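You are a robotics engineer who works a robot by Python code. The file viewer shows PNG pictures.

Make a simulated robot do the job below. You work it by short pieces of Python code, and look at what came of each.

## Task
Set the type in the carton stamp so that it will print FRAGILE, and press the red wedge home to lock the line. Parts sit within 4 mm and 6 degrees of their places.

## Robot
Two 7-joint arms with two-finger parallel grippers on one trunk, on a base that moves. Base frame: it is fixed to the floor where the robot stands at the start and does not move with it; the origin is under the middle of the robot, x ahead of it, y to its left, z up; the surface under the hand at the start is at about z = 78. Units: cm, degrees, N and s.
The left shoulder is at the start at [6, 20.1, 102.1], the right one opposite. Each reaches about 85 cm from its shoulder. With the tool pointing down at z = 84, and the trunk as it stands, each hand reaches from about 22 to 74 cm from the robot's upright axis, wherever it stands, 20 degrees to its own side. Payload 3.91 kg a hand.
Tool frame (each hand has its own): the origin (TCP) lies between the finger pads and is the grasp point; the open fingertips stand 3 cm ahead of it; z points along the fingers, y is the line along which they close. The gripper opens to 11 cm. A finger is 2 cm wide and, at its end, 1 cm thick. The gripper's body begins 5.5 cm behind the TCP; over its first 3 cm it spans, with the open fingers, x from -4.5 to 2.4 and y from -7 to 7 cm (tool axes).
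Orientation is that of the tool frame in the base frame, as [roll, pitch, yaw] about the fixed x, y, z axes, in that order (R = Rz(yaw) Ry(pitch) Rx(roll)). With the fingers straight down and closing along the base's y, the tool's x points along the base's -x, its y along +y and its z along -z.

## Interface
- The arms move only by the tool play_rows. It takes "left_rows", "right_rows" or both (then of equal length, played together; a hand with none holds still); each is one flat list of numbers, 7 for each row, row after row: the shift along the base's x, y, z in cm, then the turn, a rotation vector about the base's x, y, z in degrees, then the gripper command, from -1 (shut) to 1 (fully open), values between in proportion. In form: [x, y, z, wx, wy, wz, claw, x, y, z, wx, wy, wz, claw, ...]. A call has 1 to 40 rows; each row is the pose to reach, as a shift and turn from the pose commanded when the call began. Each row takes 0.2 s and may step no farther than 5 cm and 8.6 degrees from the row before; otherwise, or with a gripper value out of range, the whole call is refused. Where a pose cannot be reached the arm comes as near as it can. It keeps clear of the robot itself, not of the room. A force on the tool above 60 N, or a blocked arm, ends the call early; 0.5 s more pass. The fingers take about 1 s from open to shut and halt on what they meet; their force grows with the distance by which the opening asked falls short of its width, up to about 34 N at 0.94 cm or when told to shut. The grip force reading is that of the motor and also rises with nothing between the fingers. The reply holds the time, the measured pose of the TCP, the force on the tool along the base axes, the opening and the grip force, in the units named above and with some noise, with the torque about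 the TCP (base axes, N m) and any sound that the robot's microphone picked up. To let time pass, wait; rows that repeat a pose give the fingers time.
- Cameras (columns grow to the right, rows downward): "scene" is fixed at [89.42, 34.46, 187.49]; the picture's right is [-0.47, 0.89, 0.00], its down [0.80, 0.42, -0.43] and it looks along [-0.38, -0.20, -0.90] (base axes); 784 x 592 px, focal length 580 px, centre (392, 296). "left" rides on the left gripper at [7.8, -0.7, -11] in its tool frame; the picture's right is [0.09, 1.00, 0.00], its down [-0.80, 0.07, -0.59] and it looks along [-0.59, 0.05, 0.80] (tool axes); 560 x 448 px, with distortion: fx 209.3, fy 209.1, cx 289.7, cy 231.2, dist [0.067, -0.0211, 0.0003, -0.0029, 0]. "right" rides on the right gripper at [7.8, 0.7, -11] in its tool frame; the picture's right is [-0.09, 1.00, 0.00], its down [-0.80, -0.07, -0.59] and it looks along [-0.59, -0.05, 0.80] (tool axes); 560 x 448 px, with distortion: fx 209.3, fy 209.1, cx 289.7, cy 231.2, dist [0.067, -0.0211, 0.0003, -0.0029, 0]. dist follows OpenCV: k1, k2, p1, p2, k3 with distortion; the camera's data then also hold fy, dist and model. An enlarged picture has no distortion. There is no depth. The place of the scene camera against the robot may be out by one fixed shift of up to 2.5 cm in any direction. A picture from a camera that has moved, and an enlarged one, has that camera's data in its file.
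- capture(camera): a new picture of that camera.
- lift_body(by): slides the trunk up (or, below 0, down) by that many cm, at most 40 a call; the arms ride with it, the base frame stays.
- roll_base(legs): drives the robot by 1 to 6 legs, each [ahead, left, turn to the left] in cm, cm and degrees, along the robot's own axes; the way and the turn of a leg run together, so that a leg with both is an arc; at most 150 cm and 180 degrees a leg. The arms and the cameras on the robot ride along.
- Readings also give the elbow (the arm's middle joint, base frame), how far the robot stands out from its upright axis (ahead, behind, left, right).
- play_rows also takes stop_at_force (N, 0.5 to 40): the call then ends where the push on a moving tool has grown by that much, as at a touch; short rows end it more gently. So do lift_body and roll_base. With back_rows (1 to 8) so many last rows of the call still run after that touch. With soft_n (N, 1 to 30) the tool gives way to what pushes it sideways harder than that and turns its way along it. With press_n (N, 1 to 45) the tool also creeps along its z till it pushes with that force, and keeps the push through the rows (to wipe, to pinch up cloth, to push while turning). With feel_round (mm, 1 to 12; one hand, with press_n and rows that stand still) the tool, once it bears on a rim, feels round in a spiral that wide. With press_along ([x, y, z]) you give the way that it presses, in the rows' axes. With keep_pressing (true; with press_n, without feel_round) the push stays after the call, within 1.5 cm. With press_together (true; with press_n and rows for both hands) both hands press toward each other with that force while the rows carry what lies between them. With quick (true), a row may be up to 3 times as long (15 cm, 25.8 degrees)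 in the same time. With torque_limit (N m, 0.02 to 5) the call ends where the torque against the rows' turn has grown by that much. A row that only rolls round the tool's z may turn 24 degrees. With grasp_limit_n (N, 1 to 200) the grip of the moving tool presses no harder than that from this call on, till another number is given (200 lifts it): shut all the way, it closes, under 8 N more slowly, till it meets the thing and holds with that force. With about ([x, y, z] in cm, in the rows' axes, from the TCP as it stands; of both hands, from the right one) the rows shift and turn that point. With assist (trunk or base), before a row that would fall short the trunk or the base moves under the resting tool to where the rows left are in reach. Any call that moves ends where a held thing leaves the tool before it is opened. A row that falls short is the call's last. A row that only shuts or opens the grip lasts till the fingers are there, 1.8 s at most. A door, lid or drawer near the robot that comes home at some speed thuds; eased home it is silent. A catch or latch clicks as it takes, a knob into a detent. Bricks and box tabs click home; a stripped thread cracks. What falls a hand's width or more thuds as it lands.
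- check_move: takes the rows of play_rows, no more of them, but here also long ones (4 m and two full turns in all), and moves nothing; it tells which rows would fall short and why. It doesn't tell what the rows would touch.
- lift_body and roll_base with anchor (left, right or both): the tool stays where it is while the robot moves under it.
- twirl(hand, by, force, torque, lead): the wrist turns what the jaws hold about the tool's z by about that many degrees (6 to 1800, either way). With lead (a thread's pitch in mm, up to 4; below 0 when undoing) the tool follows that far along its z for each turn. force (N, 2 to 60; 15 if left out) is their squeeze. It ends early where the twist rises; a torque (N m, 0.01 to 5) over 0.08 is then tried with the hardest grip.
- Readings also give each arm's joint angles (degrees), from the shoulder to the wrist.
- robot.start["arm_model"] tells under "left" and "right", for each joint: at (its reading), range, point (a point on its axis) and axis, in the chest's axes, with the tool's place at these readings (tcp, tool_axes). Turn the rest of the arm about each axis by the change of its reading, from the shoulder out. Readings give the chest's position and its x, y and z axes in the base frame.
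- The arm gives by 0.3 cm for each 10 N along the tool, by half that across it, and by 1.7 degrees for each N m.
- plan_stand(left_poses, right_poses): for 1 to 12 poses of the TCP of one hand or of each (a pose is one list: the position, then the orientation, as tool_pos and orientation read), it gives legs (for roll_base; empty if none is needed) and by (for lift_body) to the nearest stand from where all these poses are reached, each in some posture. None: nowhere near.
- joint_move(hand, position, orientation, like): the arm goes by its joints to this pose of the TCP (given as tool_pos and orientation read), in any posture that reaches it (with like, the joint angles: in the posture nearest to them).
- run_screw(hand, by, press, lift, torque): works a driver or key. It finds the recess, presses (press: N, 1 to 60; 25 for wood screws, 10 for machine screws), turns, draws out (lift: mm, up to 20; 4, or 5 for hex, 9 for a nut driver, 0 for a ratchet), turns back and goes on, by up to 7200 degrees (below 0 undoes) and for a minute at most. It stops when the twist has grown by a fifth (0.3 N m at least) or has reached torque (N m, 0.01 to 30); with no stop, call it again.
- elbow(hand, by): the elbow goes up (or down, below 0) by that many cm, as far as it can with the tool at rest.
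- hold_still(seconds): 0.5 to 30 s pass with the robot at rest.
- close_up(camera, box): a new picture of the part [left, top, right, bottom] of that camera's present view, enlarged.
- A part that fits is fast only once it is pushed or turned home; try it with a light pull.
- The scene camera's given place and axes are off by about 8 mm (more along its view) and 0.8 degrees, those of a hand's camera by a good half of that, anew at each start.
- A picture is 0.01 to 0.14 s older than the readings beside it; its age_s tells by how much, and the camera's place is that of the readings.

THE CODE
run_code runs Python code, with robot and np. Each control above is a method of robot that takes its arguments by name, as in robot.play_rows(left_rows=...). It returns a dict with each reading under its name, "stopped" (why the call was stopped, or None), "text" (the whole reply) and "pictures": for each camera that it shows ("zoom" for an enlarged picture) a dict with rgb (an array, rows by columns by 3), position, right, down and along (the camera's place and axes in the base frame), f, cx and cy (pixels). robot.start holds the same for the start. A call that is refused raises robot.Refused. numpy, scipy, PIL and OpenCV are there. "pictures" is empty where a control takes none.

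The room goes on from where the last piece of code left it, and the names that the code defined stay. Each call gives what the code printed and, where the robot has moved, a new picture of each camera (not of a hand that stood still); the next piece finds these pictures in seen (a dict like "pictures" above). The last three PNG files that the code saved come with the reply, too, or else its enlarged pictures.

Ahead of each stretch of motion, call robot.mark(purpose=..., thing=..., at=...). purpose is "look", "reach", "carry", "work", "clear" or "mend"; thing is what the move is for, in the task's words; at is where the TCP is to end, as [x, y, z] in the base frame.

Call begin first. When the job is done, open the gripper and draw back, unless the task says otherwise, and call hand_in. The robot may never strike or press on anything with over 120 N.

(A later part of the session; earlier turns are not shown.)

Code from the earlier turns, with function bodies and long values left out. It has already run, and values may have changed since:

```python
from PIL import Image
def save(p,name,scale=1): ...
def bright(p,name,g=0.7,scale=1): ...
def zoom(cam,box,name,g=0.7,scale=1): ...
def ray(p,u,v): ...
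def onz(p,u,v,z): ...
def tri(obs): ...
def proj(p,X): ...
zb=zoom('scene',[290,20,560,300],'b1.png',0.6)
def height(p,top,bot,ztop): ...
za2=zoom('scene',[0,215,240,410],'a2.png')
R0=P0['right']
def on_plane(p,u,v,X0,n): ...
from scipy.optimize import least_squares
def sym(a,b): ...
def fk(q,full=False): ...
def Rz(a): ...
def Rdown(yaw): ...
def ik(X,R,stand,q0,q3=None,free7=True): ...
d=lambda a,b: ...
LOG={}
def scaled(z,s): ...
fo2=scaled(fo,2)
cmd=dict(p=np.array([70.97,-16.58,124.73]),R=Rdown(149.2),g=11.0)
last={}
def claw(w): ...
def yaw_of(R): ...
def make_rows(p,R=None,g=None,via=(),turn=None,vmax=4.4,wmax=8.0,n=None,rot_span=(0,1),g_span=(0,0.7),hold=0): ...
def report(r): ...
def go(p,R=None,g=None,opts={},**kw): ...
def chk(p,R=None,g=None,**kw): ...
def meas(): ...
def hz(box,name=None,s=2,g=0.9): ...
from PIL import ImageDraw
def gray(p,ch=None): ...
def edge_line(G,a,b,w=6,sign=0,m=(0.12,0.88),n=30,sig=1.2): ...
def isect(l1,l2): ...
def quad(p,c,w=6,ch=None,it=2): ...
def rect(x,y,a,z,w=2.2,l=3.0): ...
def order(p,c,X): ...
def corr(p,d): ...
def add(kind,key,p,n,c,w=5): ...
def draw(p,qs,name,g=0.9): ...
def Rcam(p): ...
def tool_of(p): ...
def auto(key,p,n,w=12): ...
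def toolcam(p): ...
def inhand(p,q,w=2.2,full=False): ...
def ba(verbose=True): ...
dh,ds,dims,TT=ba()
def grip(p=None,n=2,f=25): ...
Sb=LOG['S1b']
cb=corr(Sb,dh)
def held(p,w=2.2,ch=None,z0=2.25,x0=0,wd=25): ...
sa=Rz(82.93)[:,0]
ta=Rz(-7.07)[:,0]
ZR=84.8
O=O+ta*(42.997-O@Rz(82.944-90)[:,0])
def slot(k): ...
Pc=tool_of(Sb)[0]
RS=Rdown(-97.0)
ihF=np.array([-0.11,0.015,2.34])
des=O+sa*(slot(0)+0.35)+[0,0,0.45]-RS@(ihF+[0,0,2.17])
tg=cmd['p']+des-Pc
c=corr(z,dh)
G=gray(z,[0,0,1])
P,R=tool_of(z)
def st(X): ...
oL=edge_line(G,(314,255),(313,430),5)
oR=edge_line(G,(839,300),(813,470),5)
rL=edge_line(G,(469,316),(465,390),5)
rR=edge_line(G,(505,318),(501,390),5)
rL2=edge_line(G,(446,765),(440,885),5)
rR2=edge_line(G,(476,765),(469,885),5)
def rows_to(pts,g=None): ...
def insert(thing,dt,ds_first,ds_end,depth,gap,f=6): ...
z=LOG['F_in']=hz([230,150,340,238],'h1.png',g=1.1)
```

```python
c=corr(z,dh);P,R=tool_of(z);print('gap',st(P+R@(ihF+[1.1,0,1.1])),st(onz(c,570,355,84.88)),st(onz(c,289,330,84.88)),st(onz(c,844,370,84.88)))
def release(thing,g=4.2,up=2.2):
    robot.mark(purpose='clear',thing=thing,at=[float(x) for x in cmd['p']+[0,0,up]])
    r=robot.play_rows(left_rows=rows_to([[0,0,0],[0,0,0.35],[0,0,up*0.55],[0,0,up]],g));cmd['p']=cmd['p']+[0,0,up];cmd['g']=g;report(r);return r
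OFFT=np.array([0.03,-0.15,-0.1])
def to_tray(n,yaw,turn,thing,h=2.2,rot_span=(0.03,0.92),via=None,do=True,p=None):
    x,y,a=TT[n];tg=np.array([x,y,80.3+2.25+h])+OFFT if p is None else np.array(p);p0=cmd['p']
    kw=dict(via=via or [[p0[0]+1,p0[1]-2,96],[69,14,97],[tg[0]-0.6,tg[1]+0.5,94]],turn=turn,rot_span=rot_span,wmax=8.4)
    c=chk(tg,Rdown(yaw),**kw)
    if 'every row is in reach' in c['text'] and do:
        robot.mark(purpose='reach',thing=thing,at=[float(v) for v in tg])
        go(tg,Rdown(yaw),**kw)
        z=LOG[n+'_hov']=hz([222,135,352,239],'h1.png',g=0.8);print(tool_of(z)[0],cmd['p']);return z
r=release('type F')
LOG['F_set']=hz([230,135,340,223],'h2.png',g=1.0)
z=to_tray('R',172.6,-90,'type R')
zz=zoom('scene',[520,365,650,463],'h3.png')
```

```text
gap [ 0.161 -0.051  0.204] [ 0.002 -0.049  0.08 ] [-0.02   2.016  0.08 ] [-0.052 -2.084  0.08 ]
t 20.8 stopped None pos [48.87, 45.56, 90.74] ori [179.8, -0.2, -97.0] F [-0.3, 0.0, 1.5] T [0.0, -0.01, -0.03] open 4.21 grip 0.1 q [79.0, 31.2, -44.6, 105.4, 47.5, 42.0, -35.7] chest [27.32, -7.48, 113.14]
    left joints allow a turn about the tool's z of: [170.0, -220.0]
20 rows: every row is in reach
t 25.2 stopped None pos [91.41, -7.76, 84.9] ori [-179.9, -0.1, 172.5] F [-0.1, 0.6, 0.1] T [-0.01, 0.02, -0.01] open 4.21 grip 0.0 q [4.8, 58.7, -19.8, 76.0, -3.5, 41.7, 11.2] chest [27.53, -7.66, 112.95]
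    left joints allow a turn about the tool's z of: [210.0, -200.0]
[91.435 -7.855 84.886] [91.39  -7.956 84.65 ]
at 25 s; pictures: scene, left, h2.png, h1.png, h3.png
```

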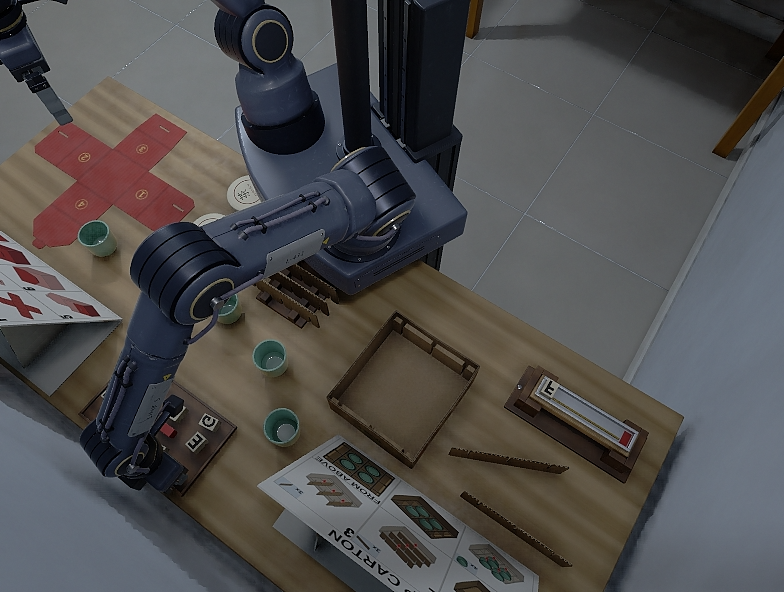

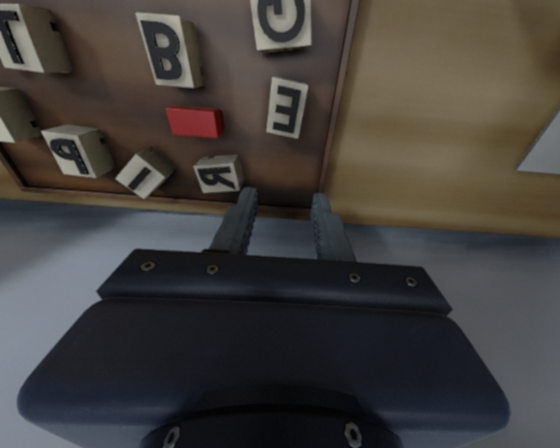

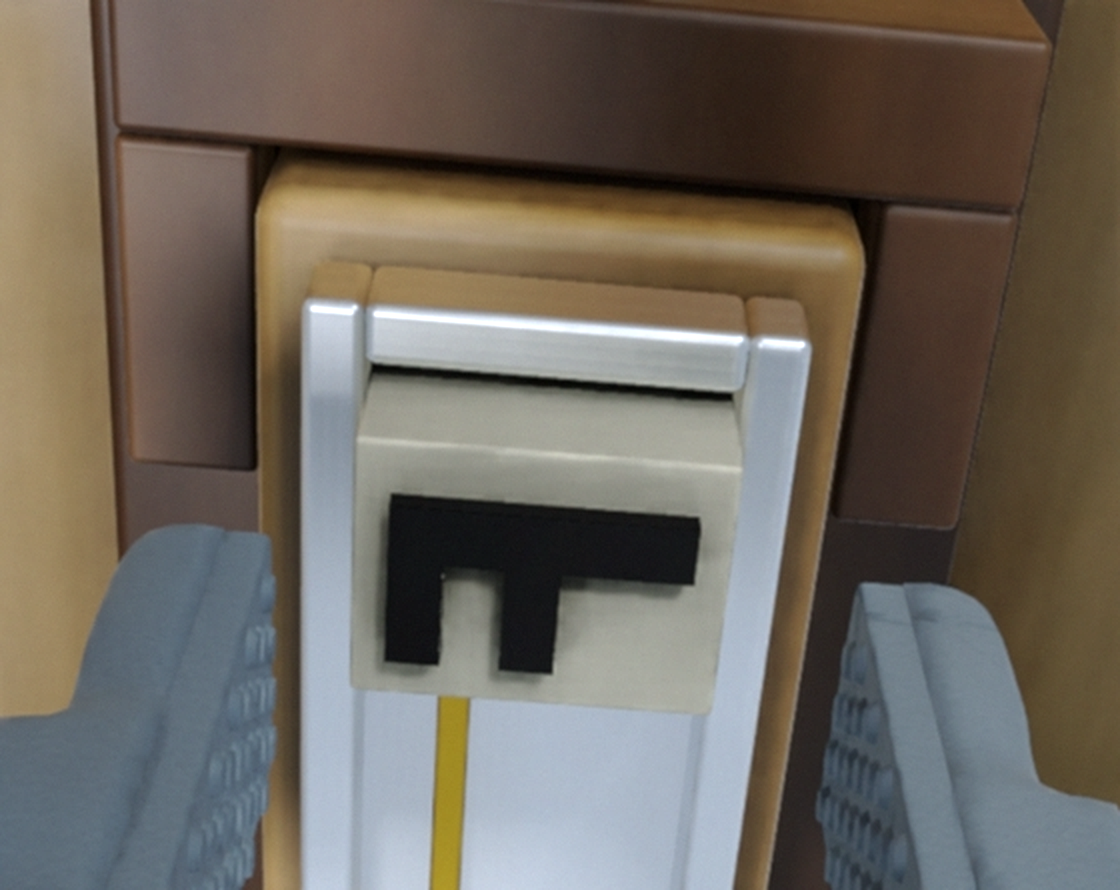

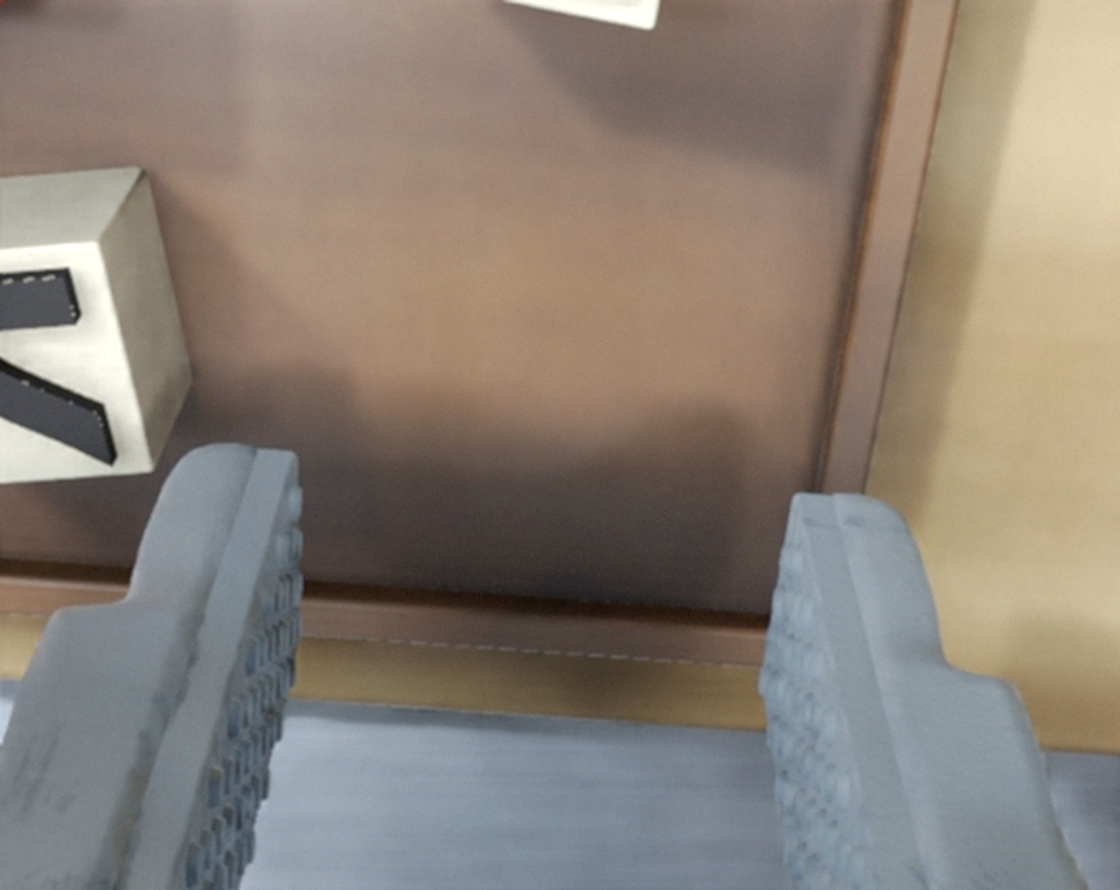

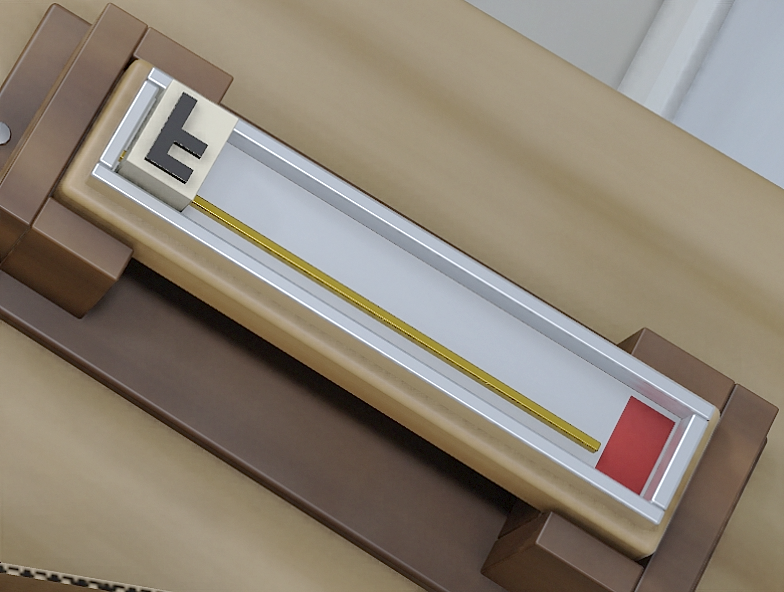

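```python
zA=hz([0,0,360,230],'h1.png')
c=corr(zA,dh)
draw(zA,[proj(c,rect(*TT[n],80.3,1.55 if n=='W' else 2.2)) for n in 'RGILEW'],'h1.png')
zB=LOG['R_hov2']=hz([105,90,265,218],'h2.png')
print(last['text'])
```

```text
time: 25.2
left_tool_pos: [91.41, -7.76, 84.9]
left_orientation: [-179.9, -0.1, 172.5]
left_ft_force: [-0.1, 0.6, 0.1]
left_wrist_torque: [-0.01, 0.02, -0.01]
left_opening: 4.21
left_grasp_force: 0.0
left_joint angles: [4.8, 58.7, -19.8, 76.0, -3.5, 41.7, 11.2]
left_elbow: [71.81, -1.24, 128.81]
right_tool_pos: [52.7, -44.1, 120.94]
right_orientation: [179.9, 0.0, 149.2]
right_ft_force: [-0.7, -0.2, 0.3]
right_wrist_torque: [0.01, -0.01, 0.01]
right_opening: 10.99
right_grasp_force: 0.0
right_joint angles: [-9.6, 10.1, 10.2, 93.3, -20.7, 84.2, 23.2]
right_elbow: [21.65, -39.95, 144.69]
left joints allow a turn about the tool's z of: [210.0, -200.0]
trunk travel left (down, up): [-57.5, 1.5]
robot x, y, heading: [27.25, -7.84, -30.8]
stands out: [60.4, 28.7, 38.8, 37.9]
chest position: [27.53, -7.66, 112.95]
chest axes: [[0.8588, -0.5124, -0.0021], [0.5124, 0.8588, -0.0002], [0.0019, -0.0009, 1.0]]
at 25 s; pictures: h1.png, h2.png
```

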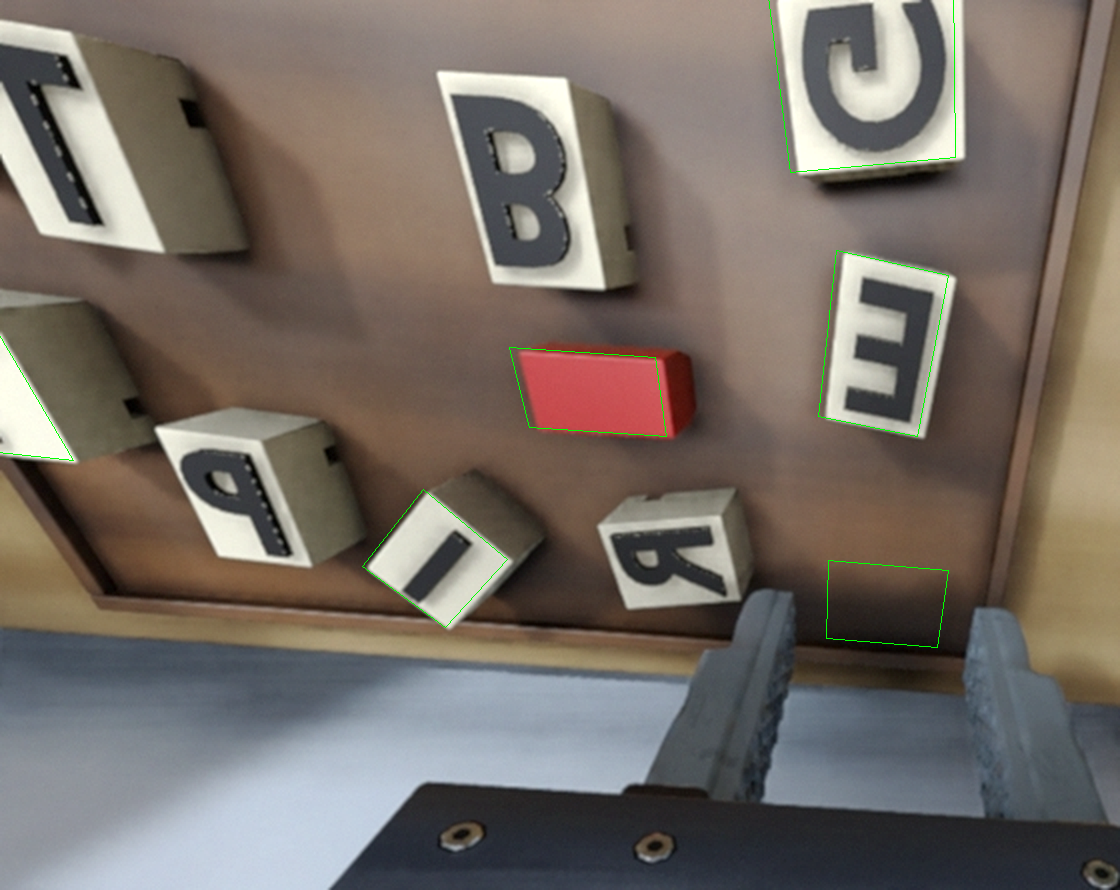

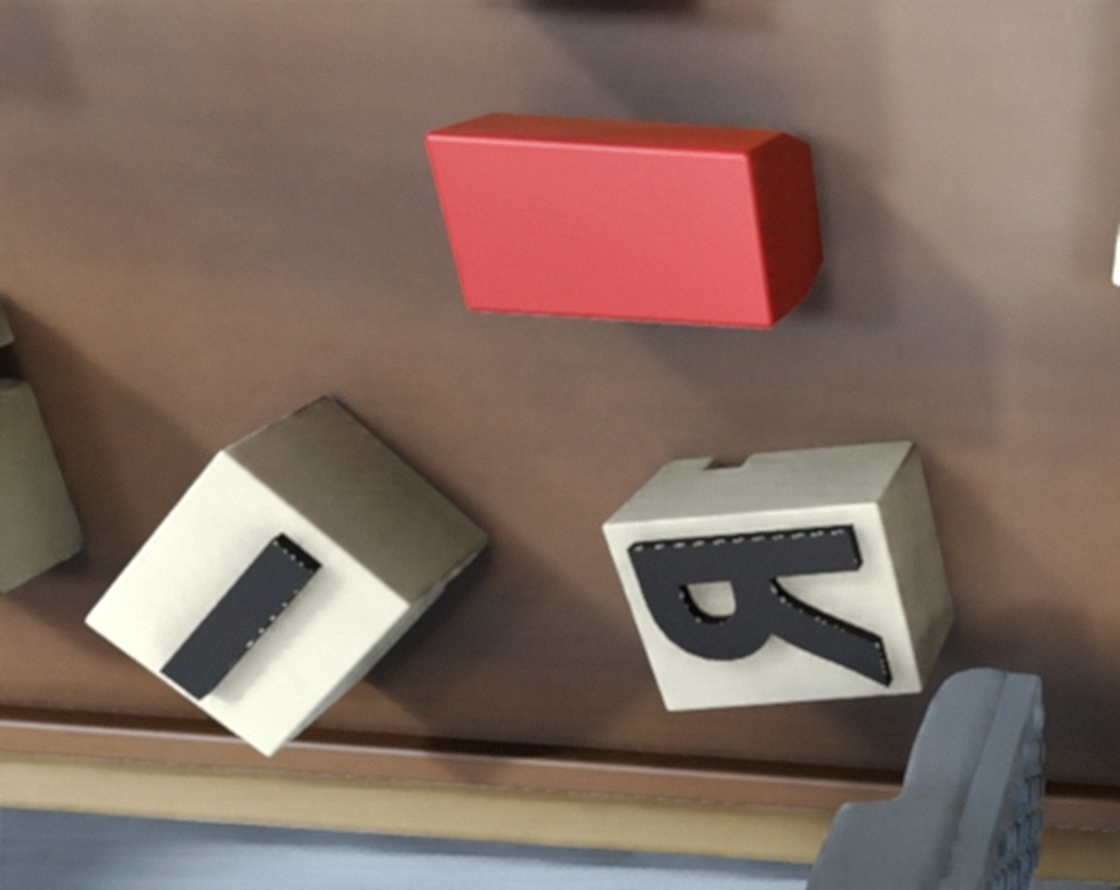

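```python
add('h','Rh',zB,'I',[(222,450),(409,604),(270,757),(85,622)],4)
add('h','Rh',zB,'W',[(426,136),(749,153),(772,328),(470,311)],4)
add('h','Rh',zA,'E',[(843,252),(956,276),(924,437),(824,418)],4)
dh,ds,dims,TT=ba()
def locate(p,q,a0,w=2.2,z=None):
    c=corr(p,dh);X=np.array([onz(c,*x,z or 80.3) for x in q]).mean(0);q=order(c,q,rect(X[0],X[1],a0,X[2],w))
    s=least_squares(lambda x:(proj(c,rect(*x,w))-q).ravel(),[X[0],X[1],a0,X[2]]);return s.x,round(float(np.abs(s.fun).max()),2)
qR=quad(zB,[(602,526),(878,502),(921,692),(667,712)],5)
xR,e=locate(zB,qR,-88);print(xR,e)
print(rect(*xR),rect(*TT['I'],80.3))
```

```text
hand [ 0.363  0.041 -0.043 -0.284 -0.025  0.066] [0.036 0.035 0.041 0.106 0.133 0.172]
scene [-1.092 -0.412  1.382 -0.174  0.737  0.463]
dims [80.326  2.199  2.998 80.249  1.543] [0.084 0.005 0.007 0.095 0.01 ]
{'F': array([  90.655,  -12.479, -177.836]), 'R': array([ 91.365,  -7.768, -97.379]), 'A': array([ 80.048, -26.178,  42.035]), 'G': array([81.538, -7.534, 91.53 ]), 'I': array([ 89.716, -18.928, 126.378]), 'L': array([ 85.305, -26.894,  -9.039]), 'E': array([ 85.568,  -7.552, 166.83 ]), 'W': array([ 86.141, -13.801, -95.658])} [0.063 0.063 0.233]
[('s', 'W', 1.1)]
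{'Fh': array([ 0.098, -0.033,  0.007, -0.02 ,  0.017,  0.01 ]), 'Fp': array([-0.031, -0.023, -0.11 ,  0.01 ,  0.038,  0.038]), 'Rh': array([-0.085, -0.035,  0.03 ,  0.012, -0.022, -0.023]), 'high': array([-0.035, -0.008, -0.015,  0.003, -0.046, -0.024])}
[ 89.964 -13.052 -87.891  80.345] 0.21
[[ 91.118 -14.511  80.345]
 [ 88.92  -14.592  80.345]
 [ 88.809 -11.594  80.345]
 [ 91.008 -11.513  80.345]] [[ 87.94  -18.373  80.3  ]
 [ 89.712 -17.068  80.3  ]
 [ 91.491 -19.483  80.3  ]
 [ 89.72  -20.788  80.3  ]]
at 25 s; pictures: none, as the robot has not moved
```

```python
Pc=tool_of(zB)[0]
tg=cmd['p']+np.array([xR[0],xR[1],xR[3]+2.27])-Pc
robot.mark(purpose='reach',thing='type R',at=[float(v) for v in tg])
r=go(tg,Rdown(xR[2]-90+0.1),via=[tg+[0.4,1.5,2.7],tg+[0,0,1.9]],vmax=2.2,rot_span=(0,0.65))
z=LOG['R_pre']=hz([230,150,340,238],'h1.png',g=0.8)
def pre(z,w=2.2,zt=2.27,ch=None,wd=22):
    q=quad(z,proj(toolcam(z),rect(0,0,90,zt,w)),wd,ch,3);draw(z,[q],'h1.png',0.8);x,e=inhand(z,q,w);print('in hand',x,e);return x,e
x,e=pre(z);print(tool_of(z)[0],cmd['p'])
```

```text
t 26.7 stopped None pos [89.81, -13.11, 82.27] ori [179.9, 0.1, -177.8] F [-0.1, 0.9, -0.2] T [0.0, -0.02, -0.02] open 4.21 grip 0.1 q [-1.4, 64.8, -22.1, 74.3, -0.1, 39.6, 25.1] chest [27.54, -7.67, 112.95]
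    left joints allow a turn about the tool's z of: [230.0, -180.0]
in hand [0.114 0.107 2.016 0.576] 6.0
[ 89.876 -13.065  82.212] [ 89.919 -13.154  82.379]
at 27 s; pictures: scene, left, h1.png
```

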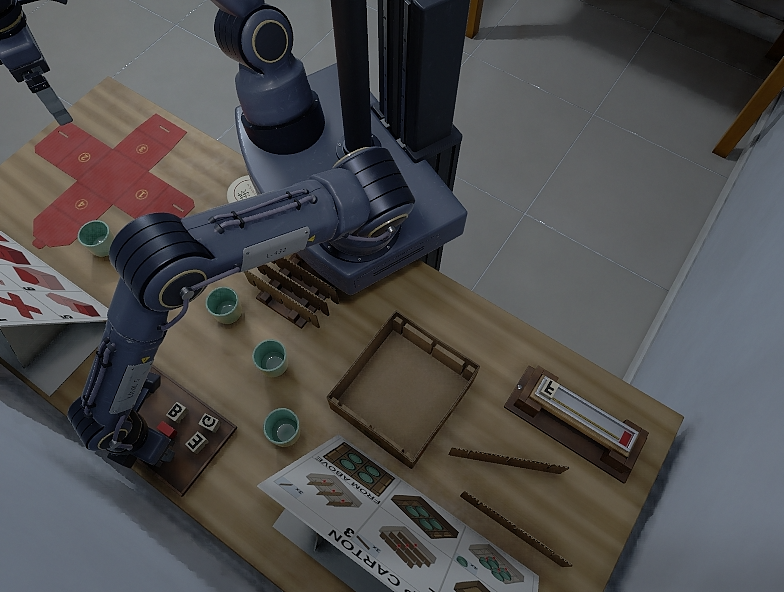

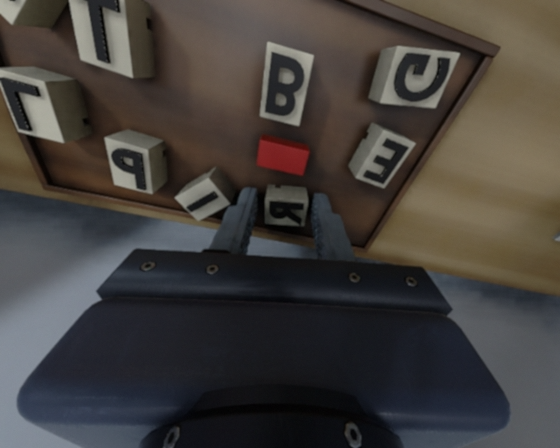

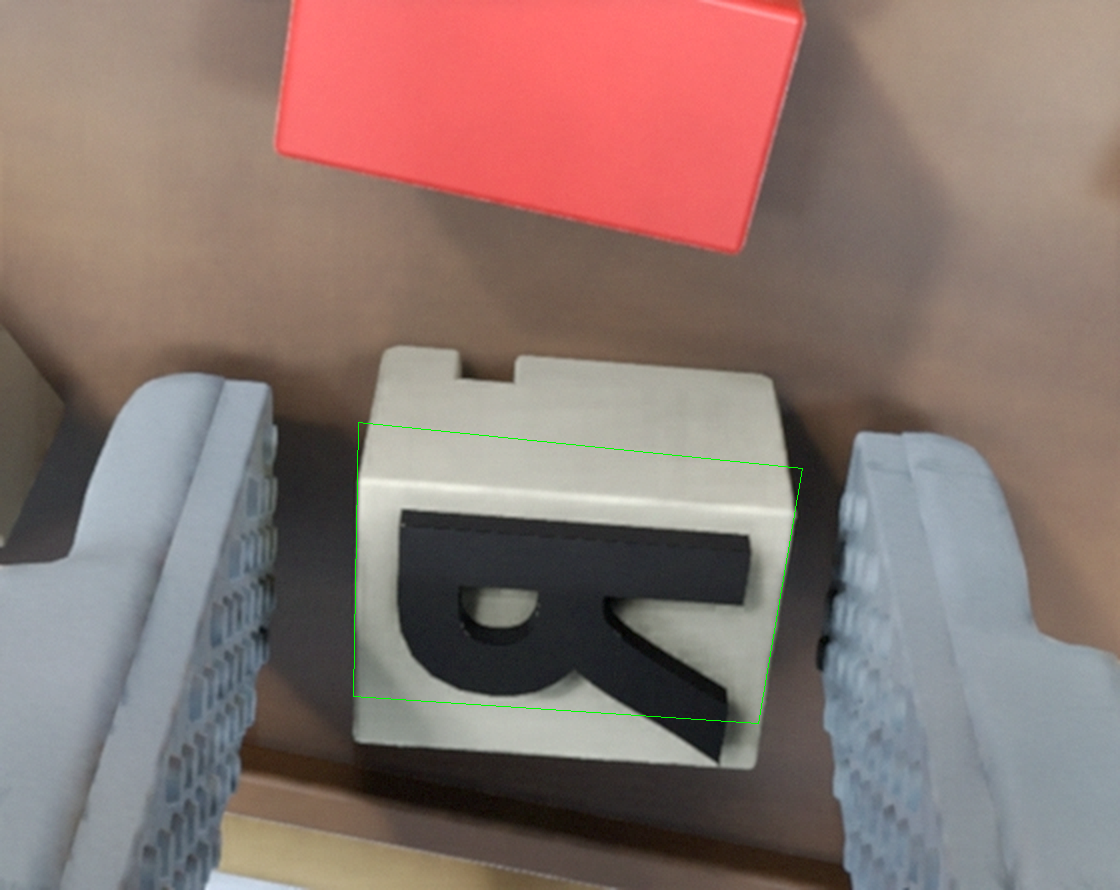

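```python
q=quad(z,[(360,478),(796,512),(755,769),(352,741)],5);x,e=inhand(z,q);print(x,e)
tgt=cmd['p']+cmd['R']@(x[:3]-[0,0,2.3])
robot.mark(purpose='reach',thing='type R',at=[float(v) for v in tgt])
r=grip(tgt)
z=LOG['R_held']=hz([230,150,340,238],'h1.png',g=0.8);print(tool_of(z)[0],cmd['p'])
```

```text
[-0.223  0.107  1.94  -0.079] 0.97
t 28.4 stopped None pos [90.03, -12.82, 82.77] ori [179.8, 0.0, -177.8] F [0.3, -0.4, 2.0] T [0.0, -0.04, -0.02] open 2.91 grip 20.5 q [-1.3, 64.1, -22.2, 74.2, -0.1, 40.4, 24.8] chest [27.52, -7.67, 112.95]
    left joints allow a turn about the tool's z of: [230.0, -180.0]
[ 90.131 -12.996  82.691] [ 90.137 -13.038  82.739]
at 28 s; pictures: scene, left, h1.png
```

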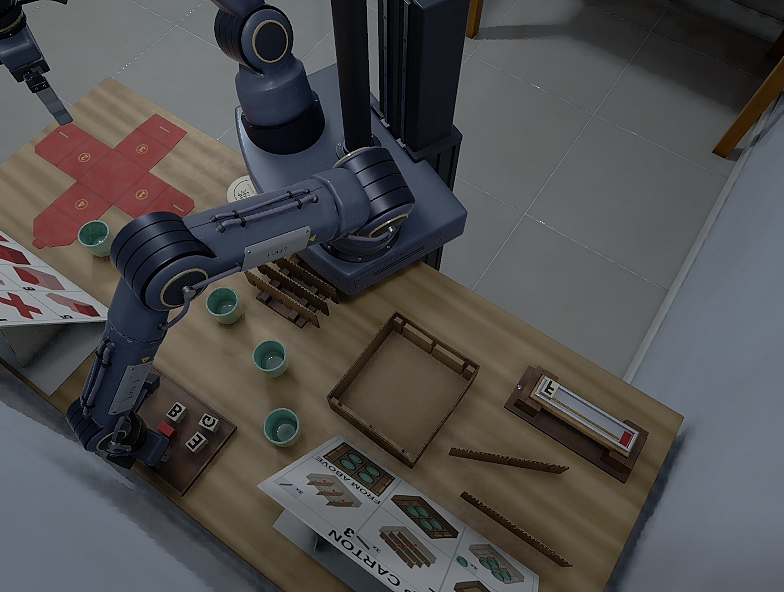

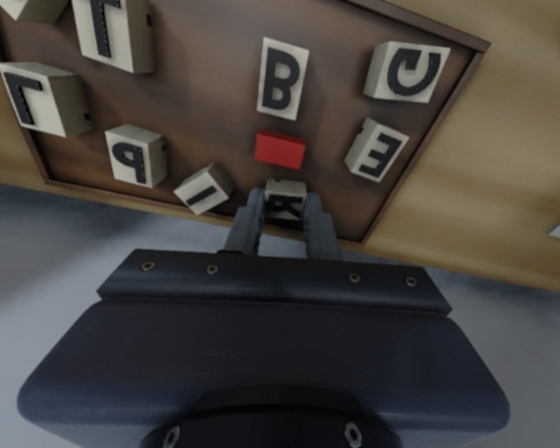

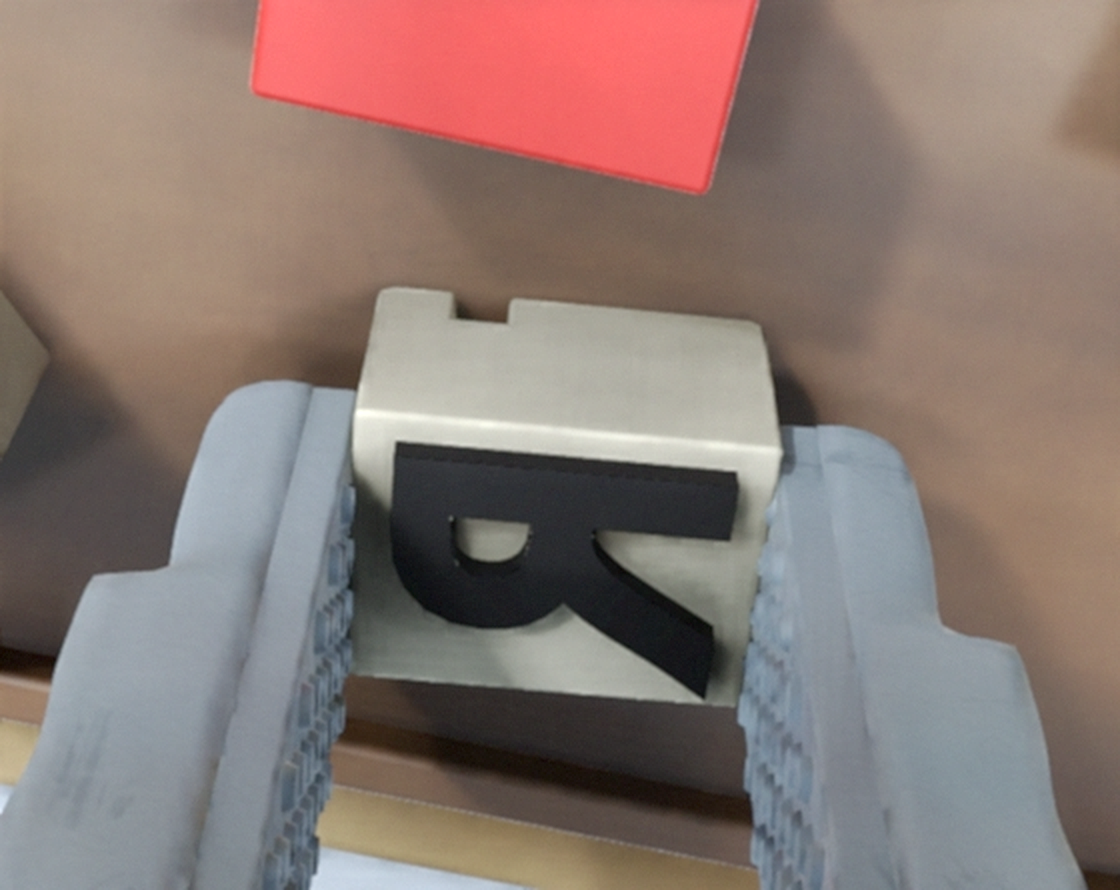

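```python
O=O+sa*0.02-ta*0.05;ZR=O[2]=84.88
ihR,e=inhand(z,np.array([(355,409),(782,446),(743,707),(351,674)],float));print(ihR,e)
OFFS=np.array([0.2,-0.1,-0.08])
def to_stamp(thing,s,ih,yaw,turn,h=0.9,via=None,rot_span=(0.05,0.92),do=True,R=None):
    R=Rdown(yaw) if R is None else R;tg=O+sa*s+[0,0,h]-R@(np.array(ih[:3])+[0,0,2.17])+OFFS;p0=cmd['p']
    kw=dict(via=(via or [[p0[0]-0.3,p0[1]+0.2,93],[69,14,97]])+[tg+[0.8,-1.5,7.5],tg+[0,0,3]],turn=turn,rot_span=rot_span,wmax=8.4)
    c=chk(tg,R,**kw)
    if 'every row is in reach' in c['text'] and do:
        robot.mark(purpose='carry',thing=thing,at=[float(v) for v in tg])
        go(tg,R,**kw)
        z=LOG[thing+'_pi']=hz([220,140,350,244],'h1.png',g=1.0);print(tool_of(z)[0],cmd['p']);return z
z=to_stamp('type R',slot(1)+0.65,ihR,-97.0,81)
```

```text
[-0.009  0.028  2.495  0.351] 1.75
22 rows: every row is in reach
t 33.3 stopped None pos [49.43, 48.49, 90.6] ori [-180.0, -0.3, -97.1] F [0.3, -0.1, -0.5] T [-0.01, 0.03, -0.01] open 2.91 grip 20.6 q [78.3, 35.6, -48.2, 98.7, 50.1, 47.6, -35.2] chest [27.4, -7.42, 113.02]
    left joints allow a turn about the tool's z of: [180.0, -220.0]
[49.679 48.464 90.515] [49.484 48.215 90.365]
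at 33 s; pictures: scene, left, h1.png
```

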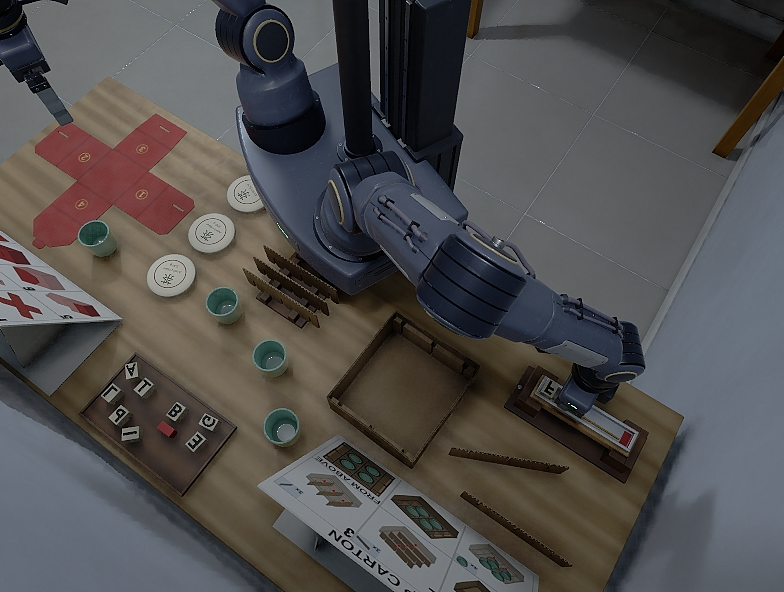

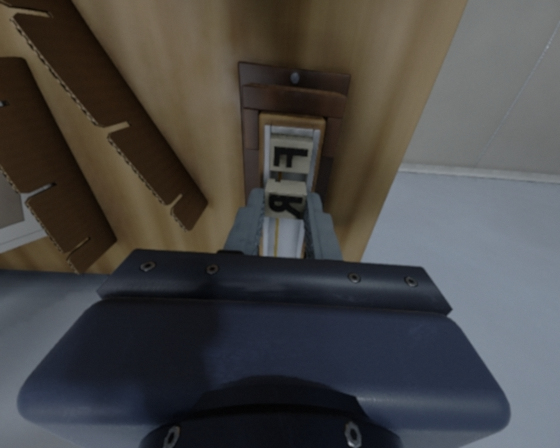

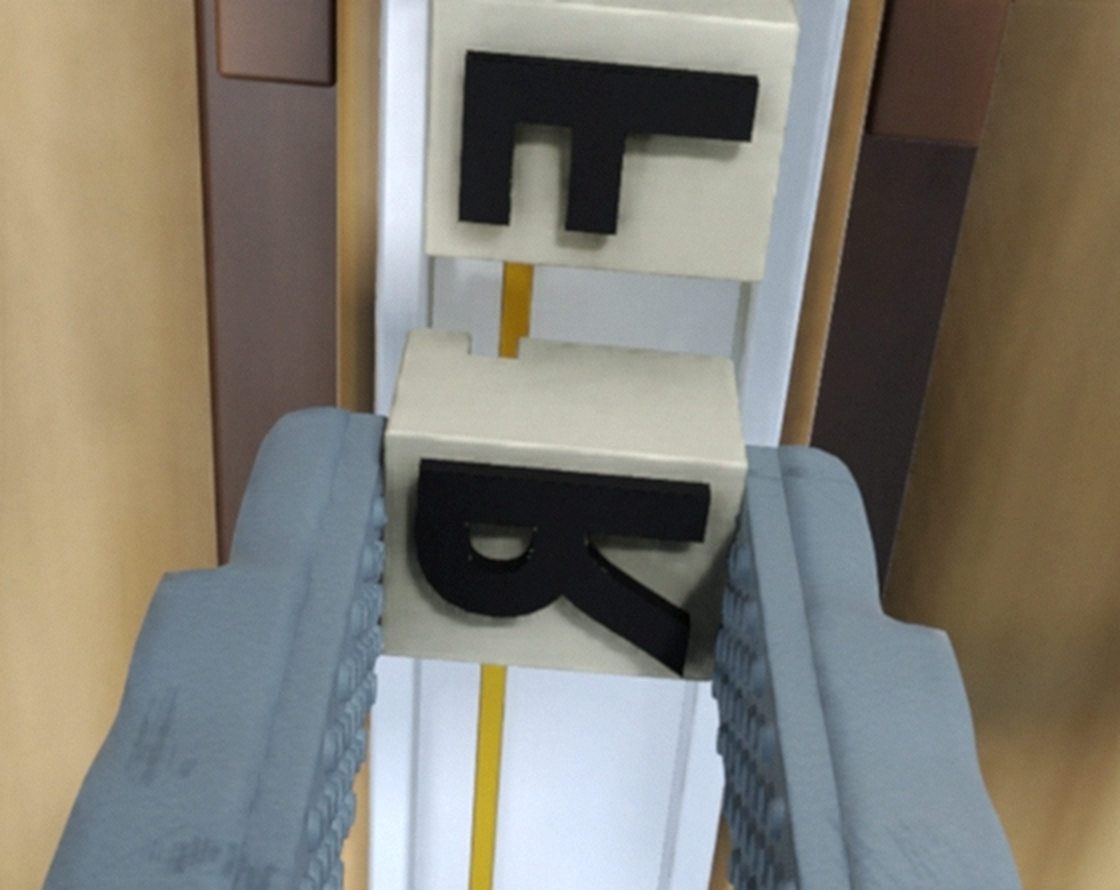

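```python
def W(s,t,z): return O+sa*s+ta*t+[0,0,z]
def ledge(p,A,B,ch,w,inside,off=np.zeros(3)):
    "edge near the projected segment A-B; 'inside' is a 3D point on the brighter side"
    c=corr(p,dh);a,b,i=proj(c,np.array([A,B,inside])+off);d=b-a;sg=np.sign(np.array([-d[1],d[0]])@(i-a))
    G=gray(p,ch);l=edge_line(G,a,b,w,sg,m=(0,1));l=edge_line(G,*l,3,sg,m=(0,1));return (p,A,B,l)
def fit_edges(E,prior=0.4,yaw=True):
    mid=np.mean([(e[1]+e[2])/2 for e in E],0)
    def f(x):
        res=[]
        for p,A,B,l in E:
            a,b=proj(corr(p,dh),(np.array([A,B])-mid)@Rz(x[3]).T+mid+sa*x[0]+ta*x[1]+[0,0,x[2]]);d=(b-a)/np.linalg.norm(b-a);n=np.array([-d[1],d[0]])
            res+=[n@(l[0]-a),n@(l[1]-a)]
        return np.r_[res,x[:3]/prior,x[3]/1]
    s=least_squares(f,np.zeros(4),loss='soft_l1');return s.x,s.fun[:-4].round(1)
def drawE(p,E,name,extra=()):
    bright(p,name,1.0);im=Image.open(name);d=ImageDraw.Draw(im)
    for l in [e[3] for e in E if e[0] is p]+list(extra): d.line([tuple(np.array(x)-.5) for x in l],fill=(255,0,0),width=1)
    im.save(name)
BL=[0,0,1];YL=[1,0,-1]
def channel(z,ih,sprev=None,sg=1):
    P,R=tool_of(z);b=st(P+R@(np.array(ih[:3])+[0,0,2.17]));s=b[0];c=corr(z,dh)
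    sv=lambda v,zz=0:st(onz(c,560,v,ZR+zz))[0]
    E=[ledge(z,W(sv(20),t,-0.03),W(sv(370),t,-0.03),[-1,0,1.5],45,W(sv(200),0,0)) for t in (2.05,-2.05)]
    x,_=fit_edges(E);off=ta*x[1]+[0,0,x[2]]
    a,bb=sv(720,-.7),sv(880,-.7)
    if max(a,bb)<15.5 and sg>0: E+=[ledge(z,W(a,t,-.72),W(bb,t,-.72),YL,12,W(a,0.71,-.72),off) for t in (0.56,0.86)]
    return E,b
E,b=channel(z,ihR)
qp=quad(z,[(433,-2),(798,24),(762,282),(426,254)],4)
zw_=hz([220,100,360,212],'h2.png')
x,res=fit_edges(E);print(x,res,'held bottom',b)
c=corr(z,dh);print('prev far edge',[st(onz(c,*p,ZR+1.2+x[2])) for p in [(762,282),(426,254)]])
print(inhand(z,np.array([(386,431),(747,463),(713,682),(382,655)],float)))
drawE(z,E,'h1.png')
```

```text
[ 0.     0.208 -0.013  0.002] [-0.2  0.5  0.1 -0.1  1.2  1.2 -1.4 -1.4] held bottom [4.22  0.376 0.97 ]
prev far edge [array([ 2.334, -1.277,  1.187]), array([2.334, 1.717, 1.187])]
(array([-0.035,  0.023,  2.542,  0.437]), 1.07)
at 33 s; pictures: h2.png, h1.png
```

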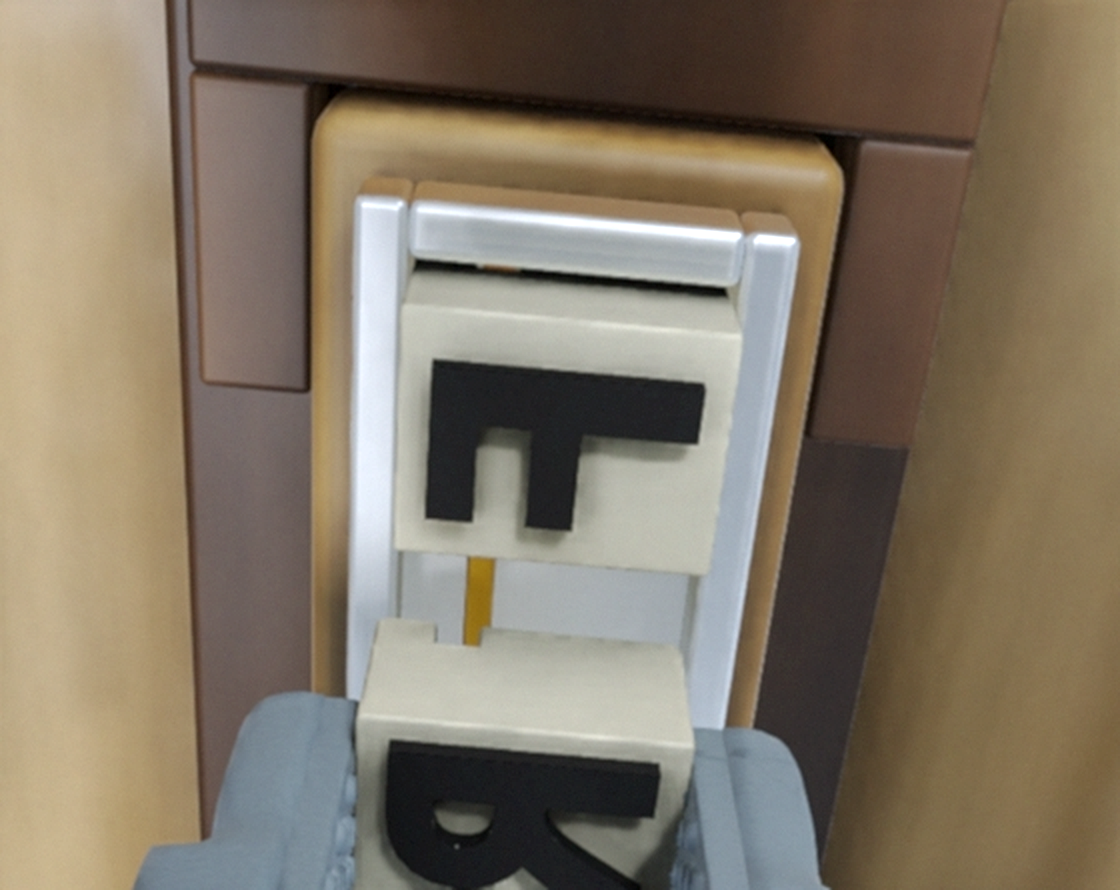

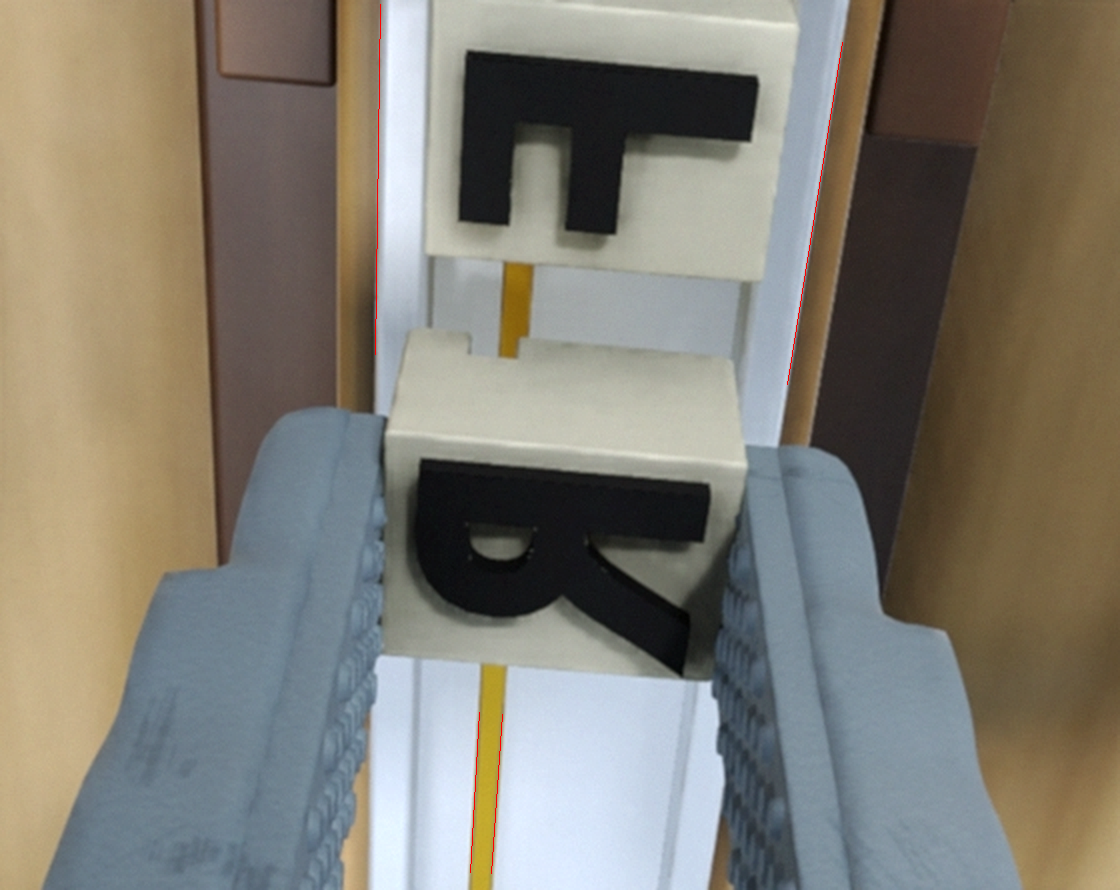

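```python
def insert(thing,dt,ds_end,depth,f=7,dyaw=0,bs=None):
    fr=np.array([0.05,0.18,0.35,0.52,0.68,0.82,0.93,1.0]);bs=bs or [0.08,0.22,0.38,0.54,0.7,0.86,0.97,1.0]
    pts=[ta*dt+sa*ds_end*b+[0,0,-a*depth] for a,b in zip(fr,bs)]
    tg=cmd['p']+pts[-1]
    robot.mark(purpose='carry',thing=thing,at=[float(x) for x in tg])
    rows=[float(x) for p in pts for x in [*p,0,0,dyaw,claw(cmd['g'])]]
    r=robot.play_rows(left_rows=rows,stop_at_force=f);report(r);cmd['R']=Rz(dyaw)@cmd['R']
    cmd['p']=tg if not r['stopped'] else np.array(r['left_tool_pos'],float)
    z=LOG[thing+'_in']=hz([220,140,350,244],'h1.png',g=1.0);print(tool_of(z)[0],cmd['p']);return z
z=insert('type R',-0.165,-0.82,1.98)
```

```text
t 35.7 stopped stopped in row 8 (left hand): the force on the tool changed by as much as was asked; the commanded pose now lies on the row's line, as far along as the tool got pos [49.16, 47.76, 88.66] ori [179.9, -0.2, -97.1] F [0.8, -0.9, 0.3] T [0.02, -0.01, -0.03] open 2.91 grip 20.2 q [79.7, 37.0, -45.9, 100.5, 52.7, 44.5, -38.0] chest [27.41, -7.42, 113.01]
    left joints allow a turn about the tool's z of: [180.0, -220.0]
    stopped in row 8 (left hand): the force on the tool changed by as much as was asked; the commanded pose now lies on the row's line, as far along as the tool got
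[49.077 47.622 88.52 ] [49.16 47.76 88.66]
at 36 s; pictures: scene, left, h1.png
```

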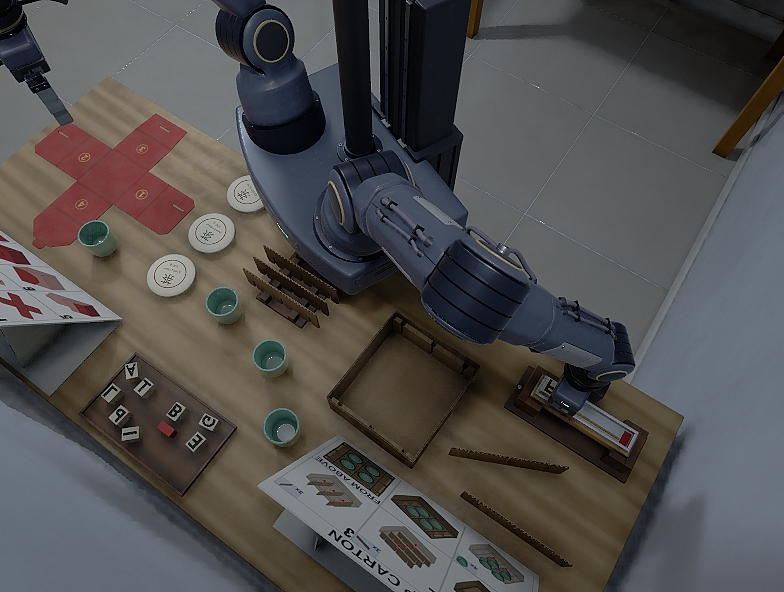

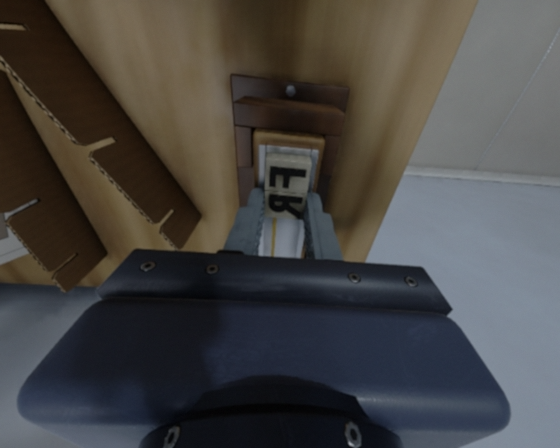

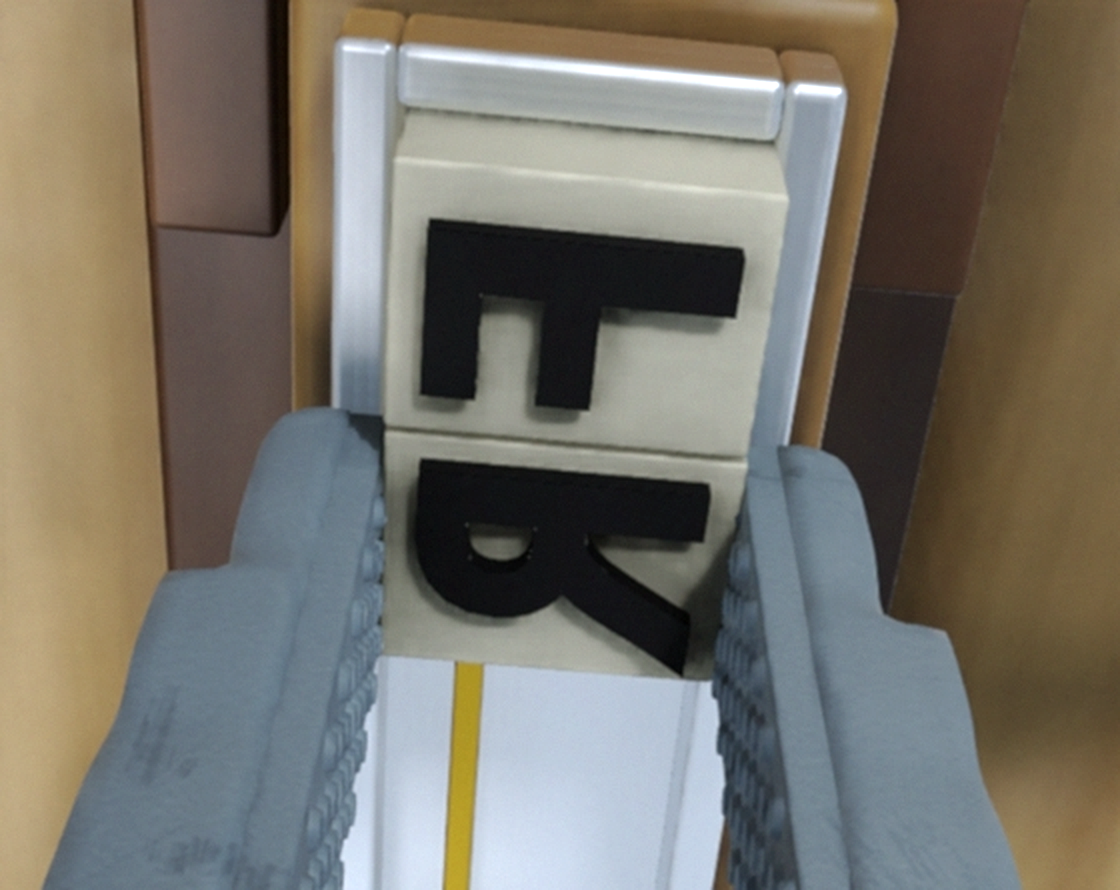

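```python
cmd['p']=np.array([49.22,47.45,88.47])
r=release('type R')
f2=corr(fo2,dh);a2=corr(za2,ds)
X1,e=tri([(a2,372,318),(f2,337,182)]);X2,e2=tri([(a2,151,549),(f2,443,396)]);print(X1,e,X2,e2)
dd=(X2-X1);nS=np.array([-dd[1],dd[0],0]);nS/=np.linalg.norm(nS);print(nS)
print('edge up',on_plane(f2,354,550,X1,nS),on_plane(a2,0,336,X1,nS))
for n in 'AL': print(n,(np.r_[TT[n][:2],0]-X1)@nS)
a=(np.asarray(zb['rgb'])/255.)**0.5
Image.fromarray((np.clip(a*1.5,0,1)*255).astype(np.uint8)).crop((0,0,160,160)).resize((800,800),Image.LANCZOS).save('g1.png')
print(proj(zb,np.array([R0['position'],R0['position']+[-1,0,0],R0['position']+[0,1,0],R0['position']+[0,0,1]]))*5, proj(zb,[40.64,-18.41+6,107.03]))
to_tray('A',312.03,49,'type A',do=False,via=[[50,45,96],[67,12,97],[79.5,-25.5,94]])
```

```text
t 37.3 stopped None pos [49.07, 47.66, 90.96] ori [179.8, -0.1, -97.1] F [0.7, 0.1, -0.4] T [0.01, 0.01, -0.01] open 4.23 grip 0.0 q [78.0, 34.2, -48.1, 100.8, 49.6, 46.4, -35.8] chest [27.4, -7.43, 113.02]
    left joints allow a turn about the tool's z of: [170.0, -220.0]
[ 72.07  -35.538  78.329] [0.063, 0.063] [ 90.975 -38.197  77.971] [0.032, 0.032]
[0.139 0.99  0.   ]
edge up [ 86.23  -37.53  102.548] [ 85.322 -37.402 101.42 ]
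A 10.379851657304835
L 10.403099846810646
[[287.094 378.664]
 [323.438 336.348]
 [343.27  401.035]
 [274.026 324.37 ]] [[ 92.964 296.573]]
22 rows: every row is in reach
at 37 s; pictures: scene, left, g1.png
```

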